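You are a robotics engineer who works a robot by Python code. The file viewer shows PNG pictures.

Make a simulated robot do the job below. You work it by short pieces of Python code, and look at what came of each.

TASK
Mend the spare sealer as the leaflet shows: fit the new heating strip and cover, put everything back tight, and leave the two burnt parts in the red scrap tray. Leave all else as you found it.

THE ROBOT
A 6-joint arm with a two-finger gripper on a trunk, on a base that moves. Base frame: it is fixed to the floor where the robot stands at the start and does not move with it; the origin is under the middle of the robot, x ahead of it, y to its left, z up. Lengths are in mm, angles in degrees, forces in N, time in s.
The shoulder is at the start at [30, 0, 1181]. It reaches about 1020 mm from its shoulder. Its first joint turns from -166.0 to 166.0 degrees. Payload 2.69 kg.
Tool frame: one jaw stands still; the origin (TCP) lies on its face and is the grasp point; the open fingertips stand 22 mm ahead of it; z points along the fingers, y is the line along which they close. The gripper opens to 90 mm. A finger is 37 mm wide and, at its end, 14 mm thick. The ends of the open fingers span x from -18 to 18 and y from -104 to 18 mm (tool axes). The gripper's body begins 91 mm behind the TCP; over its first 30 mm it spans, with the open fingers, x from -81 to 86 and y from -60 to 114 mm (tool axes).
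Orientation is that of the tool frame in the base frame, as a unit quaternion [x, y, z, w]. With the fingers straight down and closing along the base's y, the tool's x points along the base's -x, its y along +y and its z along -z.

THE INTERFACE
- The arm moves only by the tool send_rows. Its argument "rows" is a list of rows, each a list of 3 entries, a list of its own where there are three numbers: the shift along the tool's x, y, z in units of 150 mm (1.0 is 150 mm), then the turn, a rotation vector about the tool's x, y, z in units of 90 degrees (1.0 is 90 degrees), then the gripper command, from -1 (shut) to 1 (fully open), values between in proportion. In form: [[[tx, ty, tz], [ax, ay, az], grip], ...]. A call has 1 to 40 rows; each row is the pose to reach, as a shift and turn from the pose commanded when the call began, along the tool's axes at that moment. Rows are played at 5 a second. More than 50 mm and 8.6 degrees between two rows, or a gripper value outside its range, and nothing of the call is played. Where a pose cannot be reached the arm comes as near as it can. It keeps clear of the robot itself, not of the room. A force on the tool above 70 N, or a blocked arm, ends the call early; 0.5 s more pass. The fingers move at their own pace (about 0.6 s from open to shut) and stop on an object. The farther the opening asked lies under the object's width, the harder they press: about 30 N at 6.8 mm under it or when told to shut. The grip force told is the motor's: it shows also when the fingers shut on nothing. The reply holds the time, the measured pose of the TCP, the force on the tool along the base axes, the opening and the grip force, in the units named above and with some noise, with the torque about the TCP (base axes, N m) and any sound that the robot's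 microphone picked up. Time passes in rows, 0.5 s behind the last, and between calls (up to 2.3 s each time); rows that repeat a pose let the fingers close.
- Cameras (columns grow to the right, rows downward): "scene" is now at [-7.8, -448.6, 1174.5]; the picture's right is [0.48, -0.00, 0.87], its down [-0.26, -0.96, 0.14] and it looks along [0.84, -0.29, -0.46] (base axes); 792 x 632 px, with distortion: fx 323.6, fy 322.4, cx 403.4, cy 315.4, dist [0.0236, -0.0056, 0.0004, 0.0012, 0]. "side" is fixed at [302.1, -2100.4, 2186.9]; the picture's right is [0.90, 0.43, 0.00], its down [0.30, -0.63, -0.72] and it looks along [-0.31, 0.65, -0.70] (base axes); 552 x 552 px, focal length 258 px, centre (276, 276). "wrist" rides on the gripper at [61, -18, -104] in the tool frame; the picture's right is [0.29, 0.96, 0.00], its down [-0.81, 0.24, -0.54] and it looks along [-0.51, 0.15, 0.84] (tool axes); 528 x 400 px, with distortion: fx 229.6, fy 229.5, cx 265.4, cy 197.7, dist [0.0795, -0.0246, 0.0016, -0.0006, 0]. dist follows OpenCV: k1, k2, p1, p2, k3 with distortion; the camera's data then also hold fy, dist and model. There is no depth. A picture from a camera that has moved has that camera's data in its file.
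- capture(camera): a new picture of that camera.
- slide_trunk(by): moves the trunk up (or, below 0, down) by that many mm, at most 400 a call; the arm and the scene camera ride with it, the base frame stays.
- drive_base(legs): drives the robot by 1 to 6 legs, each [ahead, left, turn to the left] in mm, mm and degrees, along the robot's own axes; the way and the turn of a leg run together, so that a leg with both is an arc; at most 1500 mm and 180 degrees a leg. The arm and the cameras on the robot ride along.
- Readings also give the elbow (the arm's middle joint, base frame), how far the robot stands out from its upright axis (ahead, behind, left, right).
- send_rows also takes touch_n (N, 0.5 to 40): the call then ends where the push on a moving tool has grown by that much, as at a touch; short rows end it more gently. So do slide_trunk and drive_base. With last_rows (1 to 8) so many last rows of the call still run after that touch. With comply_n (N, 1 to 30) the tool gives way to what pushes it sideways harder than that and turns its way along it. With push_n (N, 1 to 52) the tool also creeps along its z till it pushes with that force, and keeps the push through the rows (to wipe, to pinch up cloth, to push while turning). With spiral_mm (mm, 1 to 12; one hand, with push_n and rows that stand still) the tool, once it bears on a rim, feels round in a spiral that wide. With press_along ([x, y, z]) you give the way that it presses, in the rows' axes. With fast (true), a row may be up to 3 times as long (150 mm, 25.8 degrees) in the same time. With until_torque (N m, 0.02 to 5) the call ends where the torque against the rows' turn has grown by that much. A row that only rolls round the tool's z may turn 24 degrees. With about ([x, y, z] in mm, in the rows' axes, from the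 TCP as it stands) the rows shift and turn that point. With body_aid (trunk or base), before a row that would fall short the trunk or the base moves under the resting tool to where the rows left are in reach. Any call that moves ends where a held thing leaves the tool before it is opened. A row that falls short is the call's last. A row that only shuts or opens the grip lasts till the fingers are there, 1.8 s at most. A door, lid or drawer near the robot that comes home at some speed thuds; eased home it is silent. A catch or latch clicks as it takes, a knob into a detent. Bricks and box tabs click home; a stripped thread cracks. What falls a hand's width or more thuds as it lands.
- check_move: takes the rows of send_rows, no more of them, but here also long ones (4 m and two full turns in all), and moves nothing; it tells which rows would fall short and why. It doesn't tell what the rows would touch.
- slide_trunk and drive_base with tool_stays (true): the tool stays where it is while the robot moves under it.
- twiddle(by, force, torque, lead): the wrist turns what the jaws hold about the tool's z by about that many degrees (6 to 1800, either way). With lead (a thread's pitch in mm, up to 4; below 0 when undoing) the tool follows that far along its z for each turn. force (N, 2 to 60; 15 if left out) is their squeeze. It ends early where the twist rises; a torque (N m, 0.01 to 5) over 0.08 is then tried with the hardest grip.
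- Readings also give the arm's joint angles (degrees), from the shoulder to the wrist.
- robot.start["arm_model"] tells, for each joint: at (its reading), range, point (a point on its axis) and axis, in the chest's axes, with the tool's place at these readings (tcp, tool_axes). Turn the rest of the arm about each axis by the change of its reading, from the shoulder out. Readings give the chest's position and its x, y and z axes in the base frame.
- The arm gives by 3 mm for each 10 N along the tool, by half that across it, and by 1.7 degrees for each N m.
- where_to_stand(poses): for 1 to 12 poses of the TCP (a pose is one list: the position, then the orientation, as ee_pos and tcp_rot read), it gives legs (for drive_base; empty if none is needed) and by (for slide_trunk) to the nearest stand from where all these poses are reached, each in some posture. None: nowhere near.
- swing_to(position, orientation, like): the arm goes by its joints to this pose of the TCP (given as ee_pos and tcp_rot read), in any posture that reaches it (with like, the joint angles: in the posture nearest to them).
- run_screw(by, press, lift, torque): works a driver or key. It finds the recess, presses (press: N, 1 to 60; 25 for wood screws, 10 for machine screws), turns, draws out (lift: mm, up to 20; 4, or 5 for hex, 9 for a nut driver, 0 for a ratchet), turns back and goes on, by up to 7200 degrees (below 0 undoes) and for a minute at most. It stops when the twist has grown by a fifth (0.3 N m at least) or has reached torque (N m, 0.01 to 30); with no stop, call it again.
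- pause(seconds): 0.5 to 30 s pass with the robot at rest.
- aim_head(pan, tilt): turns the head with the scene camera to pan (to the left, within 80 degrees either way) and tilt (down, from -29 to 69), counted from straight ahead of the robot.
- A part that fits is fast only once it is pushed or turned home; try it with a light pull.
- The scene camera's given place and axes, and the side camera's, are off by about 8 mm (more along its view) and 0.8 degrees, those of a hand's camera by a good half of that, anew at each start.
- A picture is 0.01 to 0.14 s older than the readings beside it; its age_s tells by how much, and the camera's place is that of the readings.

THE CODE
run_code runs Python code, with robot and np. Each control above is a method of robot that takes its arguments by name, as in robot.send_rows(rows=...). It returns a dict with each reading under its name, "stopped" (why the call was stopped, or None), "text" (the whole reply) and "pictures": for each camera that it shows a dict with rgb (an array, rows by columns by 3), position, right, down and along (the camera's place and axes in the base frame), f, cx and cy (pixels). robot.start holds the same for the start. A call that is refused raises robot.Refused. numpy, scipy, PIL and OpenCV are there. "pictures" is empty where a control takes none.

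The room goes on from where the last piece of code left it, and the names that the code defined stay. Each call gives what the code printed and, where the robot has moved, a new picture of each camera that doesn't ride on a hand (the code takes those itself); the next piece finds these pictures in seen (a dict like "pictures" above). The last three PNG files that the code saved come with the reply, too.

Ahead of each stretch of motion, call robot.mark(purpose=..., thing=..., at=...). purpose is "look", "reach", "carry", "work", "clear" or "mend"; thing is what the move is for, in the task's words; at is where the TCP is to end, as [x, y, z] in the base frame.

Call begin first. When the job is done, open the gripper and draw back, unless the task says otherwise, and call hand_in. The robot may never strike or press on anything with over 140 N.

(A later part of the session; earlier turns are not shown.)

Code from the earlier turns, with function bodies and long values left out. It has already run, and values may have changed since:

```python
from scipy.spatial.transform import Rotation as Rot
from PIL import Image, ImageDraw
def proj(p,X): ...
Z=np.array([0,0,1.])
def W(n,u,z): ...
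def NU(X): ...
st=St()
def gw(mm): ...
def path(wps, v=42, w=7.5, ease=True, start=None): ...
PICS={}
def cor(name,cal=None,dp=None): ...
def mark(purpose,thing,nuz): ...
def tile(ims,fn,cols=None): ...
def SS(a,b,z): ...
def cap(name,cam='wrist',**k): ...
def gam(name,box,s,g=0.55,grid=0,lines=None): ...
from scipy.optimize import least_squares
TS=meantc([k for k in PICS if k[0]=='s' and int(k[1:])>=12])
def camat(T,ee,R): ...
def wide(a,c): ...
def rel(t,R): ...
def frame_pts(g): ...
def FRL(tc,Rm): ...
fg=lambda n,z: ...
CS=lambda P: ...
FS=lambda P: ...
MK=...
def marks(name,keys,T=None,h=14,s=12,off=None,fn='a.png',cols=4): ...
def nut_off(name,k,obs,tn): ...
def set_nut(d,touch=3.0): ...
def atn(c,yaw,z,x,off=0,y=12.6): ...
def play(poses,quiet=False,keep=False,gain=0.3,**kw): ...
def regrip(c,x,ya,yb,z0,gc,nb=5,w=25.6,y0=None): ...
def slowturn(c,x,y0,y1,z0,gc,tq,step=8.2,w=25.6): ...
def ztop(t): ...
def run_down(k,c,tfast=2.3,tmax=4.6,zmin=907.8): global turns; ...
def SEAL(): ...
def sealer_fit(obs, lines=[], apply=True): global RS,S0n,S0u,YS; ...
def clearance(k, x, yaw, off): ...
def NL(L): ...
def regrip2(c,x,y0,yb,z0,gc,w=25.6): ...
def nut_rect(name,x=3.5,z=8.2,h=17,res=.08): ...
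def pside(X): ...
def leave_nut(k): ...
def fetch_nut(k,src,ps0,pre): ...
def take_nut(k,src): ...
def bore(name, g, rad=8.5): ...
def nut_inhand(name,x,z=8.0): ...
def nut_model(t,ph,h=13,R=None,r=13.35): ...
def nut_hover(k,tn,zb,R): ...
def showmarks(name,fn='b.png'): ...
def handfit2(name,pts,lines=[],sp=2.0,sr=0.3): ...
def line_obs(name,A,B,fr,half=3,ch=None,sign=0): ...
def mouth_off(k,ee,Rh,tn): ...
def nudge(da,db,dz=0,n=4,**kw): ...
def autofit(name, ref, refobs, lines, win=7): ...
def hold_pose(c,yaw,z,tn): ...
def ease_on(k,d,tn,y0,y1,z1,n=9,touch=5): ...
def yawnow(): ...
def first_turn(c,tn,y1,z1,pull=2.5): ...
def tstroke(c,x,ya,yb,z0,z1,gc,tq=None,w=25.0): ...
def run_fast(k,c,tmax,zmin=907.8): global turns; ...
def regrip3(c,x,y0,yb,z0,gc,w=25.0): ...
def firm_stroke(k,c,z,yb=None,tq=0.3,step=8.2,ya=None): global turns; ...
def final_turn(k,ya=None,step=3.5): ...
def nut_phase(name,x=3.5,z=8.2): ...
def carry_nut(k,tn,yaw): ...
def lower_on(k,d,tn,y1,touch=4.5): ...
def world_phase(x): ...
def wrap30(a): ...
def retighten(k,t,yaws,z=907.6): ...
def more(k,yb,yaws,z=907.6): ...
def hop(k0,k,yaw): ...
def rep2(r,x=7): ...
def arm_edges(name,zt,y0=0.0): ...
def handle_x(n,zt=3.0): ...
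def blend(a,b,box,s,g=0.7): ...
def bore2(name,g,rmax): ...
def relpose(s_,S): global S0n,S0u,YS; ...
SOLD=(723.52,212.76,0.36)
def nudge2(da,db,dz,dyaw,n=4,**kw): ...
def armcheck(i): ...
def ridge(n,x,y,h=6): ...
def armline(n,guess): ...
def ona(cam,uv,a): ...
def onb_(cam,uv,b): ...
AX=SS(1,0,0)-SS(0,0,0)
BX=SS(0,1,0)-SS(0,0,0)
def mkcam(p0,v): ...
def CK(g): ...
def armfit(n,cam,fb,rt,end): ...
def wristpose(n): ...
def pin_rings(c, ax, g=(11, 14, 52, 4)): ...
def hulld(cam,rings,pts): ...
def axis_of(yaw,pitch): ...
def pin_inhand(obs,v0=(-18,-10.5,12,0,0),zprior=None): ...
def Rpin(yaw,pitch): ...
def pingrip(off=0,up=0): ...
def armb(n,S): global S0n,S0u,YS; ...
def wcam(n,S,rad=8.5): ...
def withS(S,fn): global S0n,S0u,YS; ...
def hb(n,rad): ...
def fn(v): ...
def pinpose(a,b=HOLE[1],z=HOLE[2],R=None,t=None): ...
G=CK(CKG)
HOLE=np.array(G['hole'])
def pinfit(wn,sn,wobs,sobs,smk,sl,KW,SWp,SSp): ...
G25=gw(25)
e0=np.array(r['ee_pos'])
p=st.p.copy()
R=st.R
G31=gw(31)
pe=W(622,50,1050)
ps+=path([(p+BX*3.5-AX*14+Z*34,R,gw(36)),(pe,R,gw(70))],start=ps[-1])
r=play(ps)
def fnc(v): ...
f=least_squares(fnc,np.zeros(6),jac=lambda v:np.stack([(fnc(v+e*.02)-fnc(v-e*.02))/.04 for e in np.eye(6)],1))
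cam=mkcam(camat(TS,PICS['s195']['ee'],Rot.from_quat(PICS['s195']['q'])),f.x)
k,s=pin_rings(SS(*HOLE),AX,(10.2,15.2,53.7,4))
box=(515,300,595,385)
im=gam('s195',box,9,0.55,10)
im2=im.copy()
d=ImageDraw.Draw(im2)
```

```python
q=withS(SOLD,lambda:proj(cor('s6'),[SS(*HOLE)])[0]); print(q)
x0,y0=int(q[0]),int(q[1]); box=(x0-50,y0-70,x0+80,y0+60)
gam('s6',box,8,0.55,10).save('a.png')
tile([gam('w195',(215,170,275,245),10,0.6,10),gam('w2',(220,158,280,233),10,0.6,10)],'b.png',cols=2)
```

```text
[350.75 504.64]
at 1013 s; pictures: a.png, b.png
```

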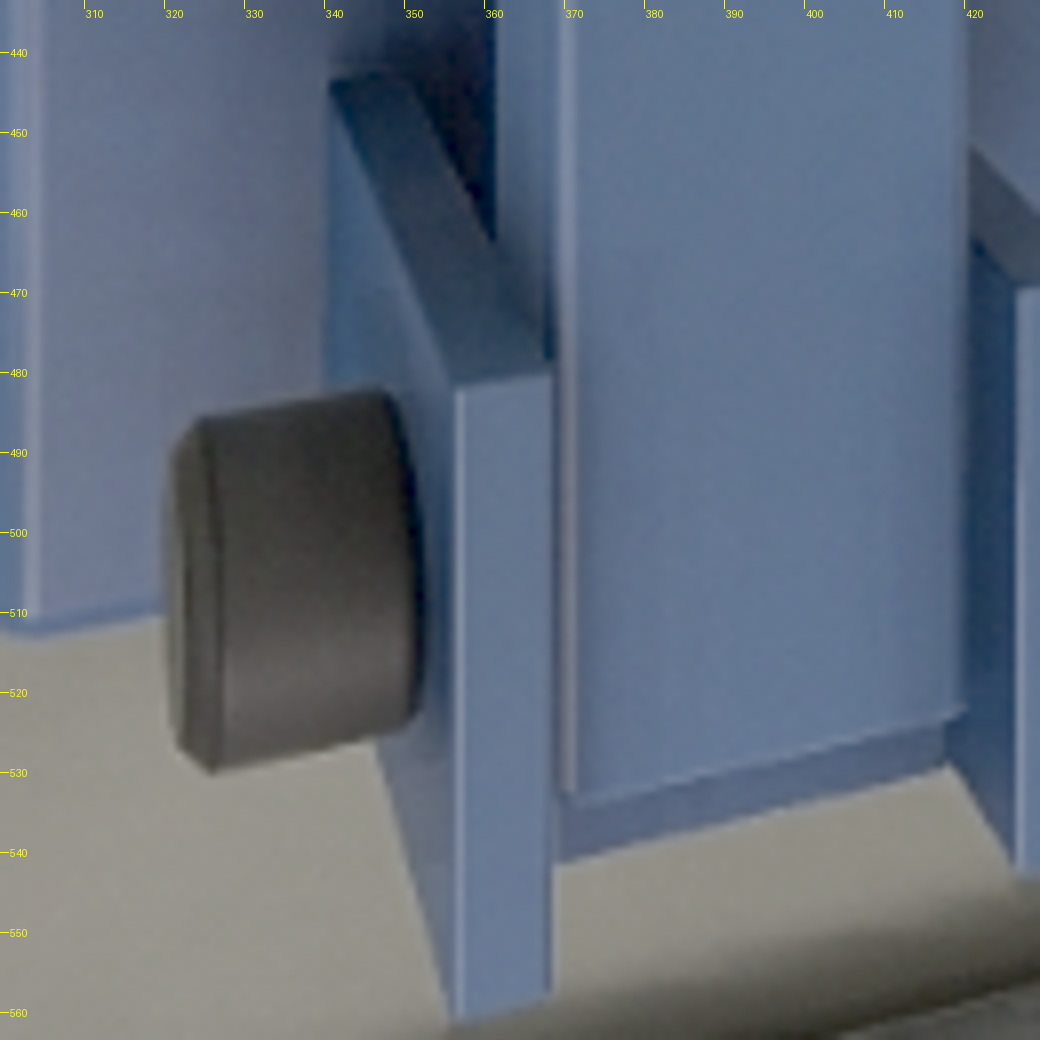

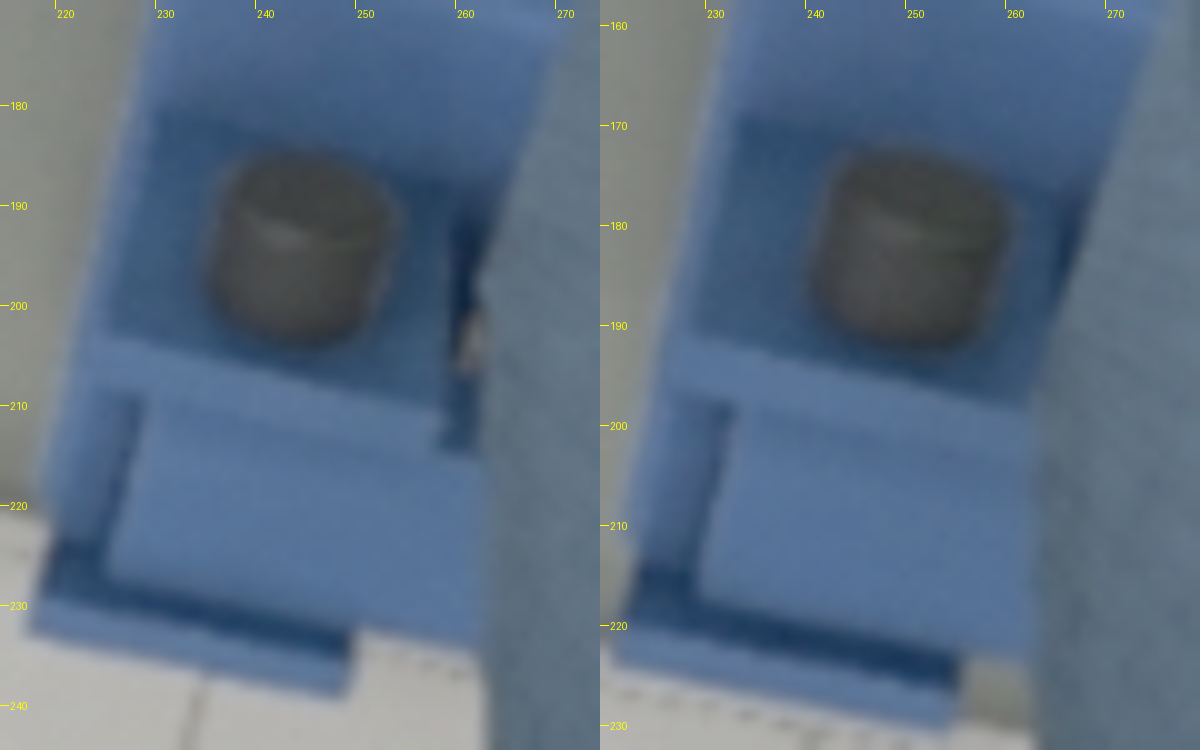

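```python
def knob_out(base,ck,sil):
    def fn(v):
        c=mkcam(base,v[:6]); e=[]
        for k,uv in ck.items(): e+=list(proj(c,[SS(*G[k])])[0]-uv)
        k,s=pin_rings(SS(HOLE[0]-v[6]+15.2,HOLE[1]+v[7],HOLE[2]),AX,(10.9,15.2,53.7,4)); e+=list(hulld(c,k,sil))
        return np.r_[e,v[:3]/4,v[3:6]/1.5]
    f=least_squares(fn,np.r_[np.zeros(6),16,0],jac=lambda v:np.stack([(fn(v+e*.02)-fn(v-e*.02))/.04 for e in np.eye(8)],1)); print('knob stands out',f.x[6].round(2),f.fun.round(1))
withS(SOLD,lambda:knob_out(cor('s6'),{'tFL':(356.3,481.8),'tiL':(368.5,480),'tFR':(356,561.3),'tiR':(368.5,557.5),'fFL':(340.5,443.5),'rFL':(426.3,469.5),'rFR':(426.5,542.7)},[(320,503),(320.2,515),(321.3,490),(325,485.7),(326,530.2),(337,484),(337,527.5)]))
knob_out(camat(TS,PICS['s195']['ee'],Rot.from_quat(PICS['s195']['q'])),{'tFL':(576,316.5),'tiL':(588.3,316.5),'tFR':(564.7,382.3),'tiR':(575.5,382.5),'fFL':(539.7,293.8),'rRL':(663.7,319.5),'rRR':(646.7,385.3),'rFR':(635.5,384.7)},[(526.3,338),(526.6,345),(528,329.5),(534,323),(537,357.5),(547,322.7),(547,357.8)])
```

```text
knob stands out 16.79 [ 0.2  0.  -0.1 -0.3  0.2 -0.3 -0.3  0.3  0.   0.2 -0.1  0.1 -0.2  0.   0.1  1.  -1.   0.5 -0.5 -0.8 -0.6 -0.1  0.3  0.  -0.1 -0.  -0. ]
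knob stands out 17.03 [ 0.6  0.1  0.2  0.3 -0.1  0.4  0.3  0.5  0.   0.   0.3 -1.1 -0.5 -0.2 -0.7  0.1  0.1  0.1 -0.1 -0.2 -0.   0.3  0.   0.8 -0.4  0.6  0.3  0.3  0. ]
at 1013 s; pictures: none, as the robot has not moved
```

Request:
hand_in()

```text
Handed in.
```

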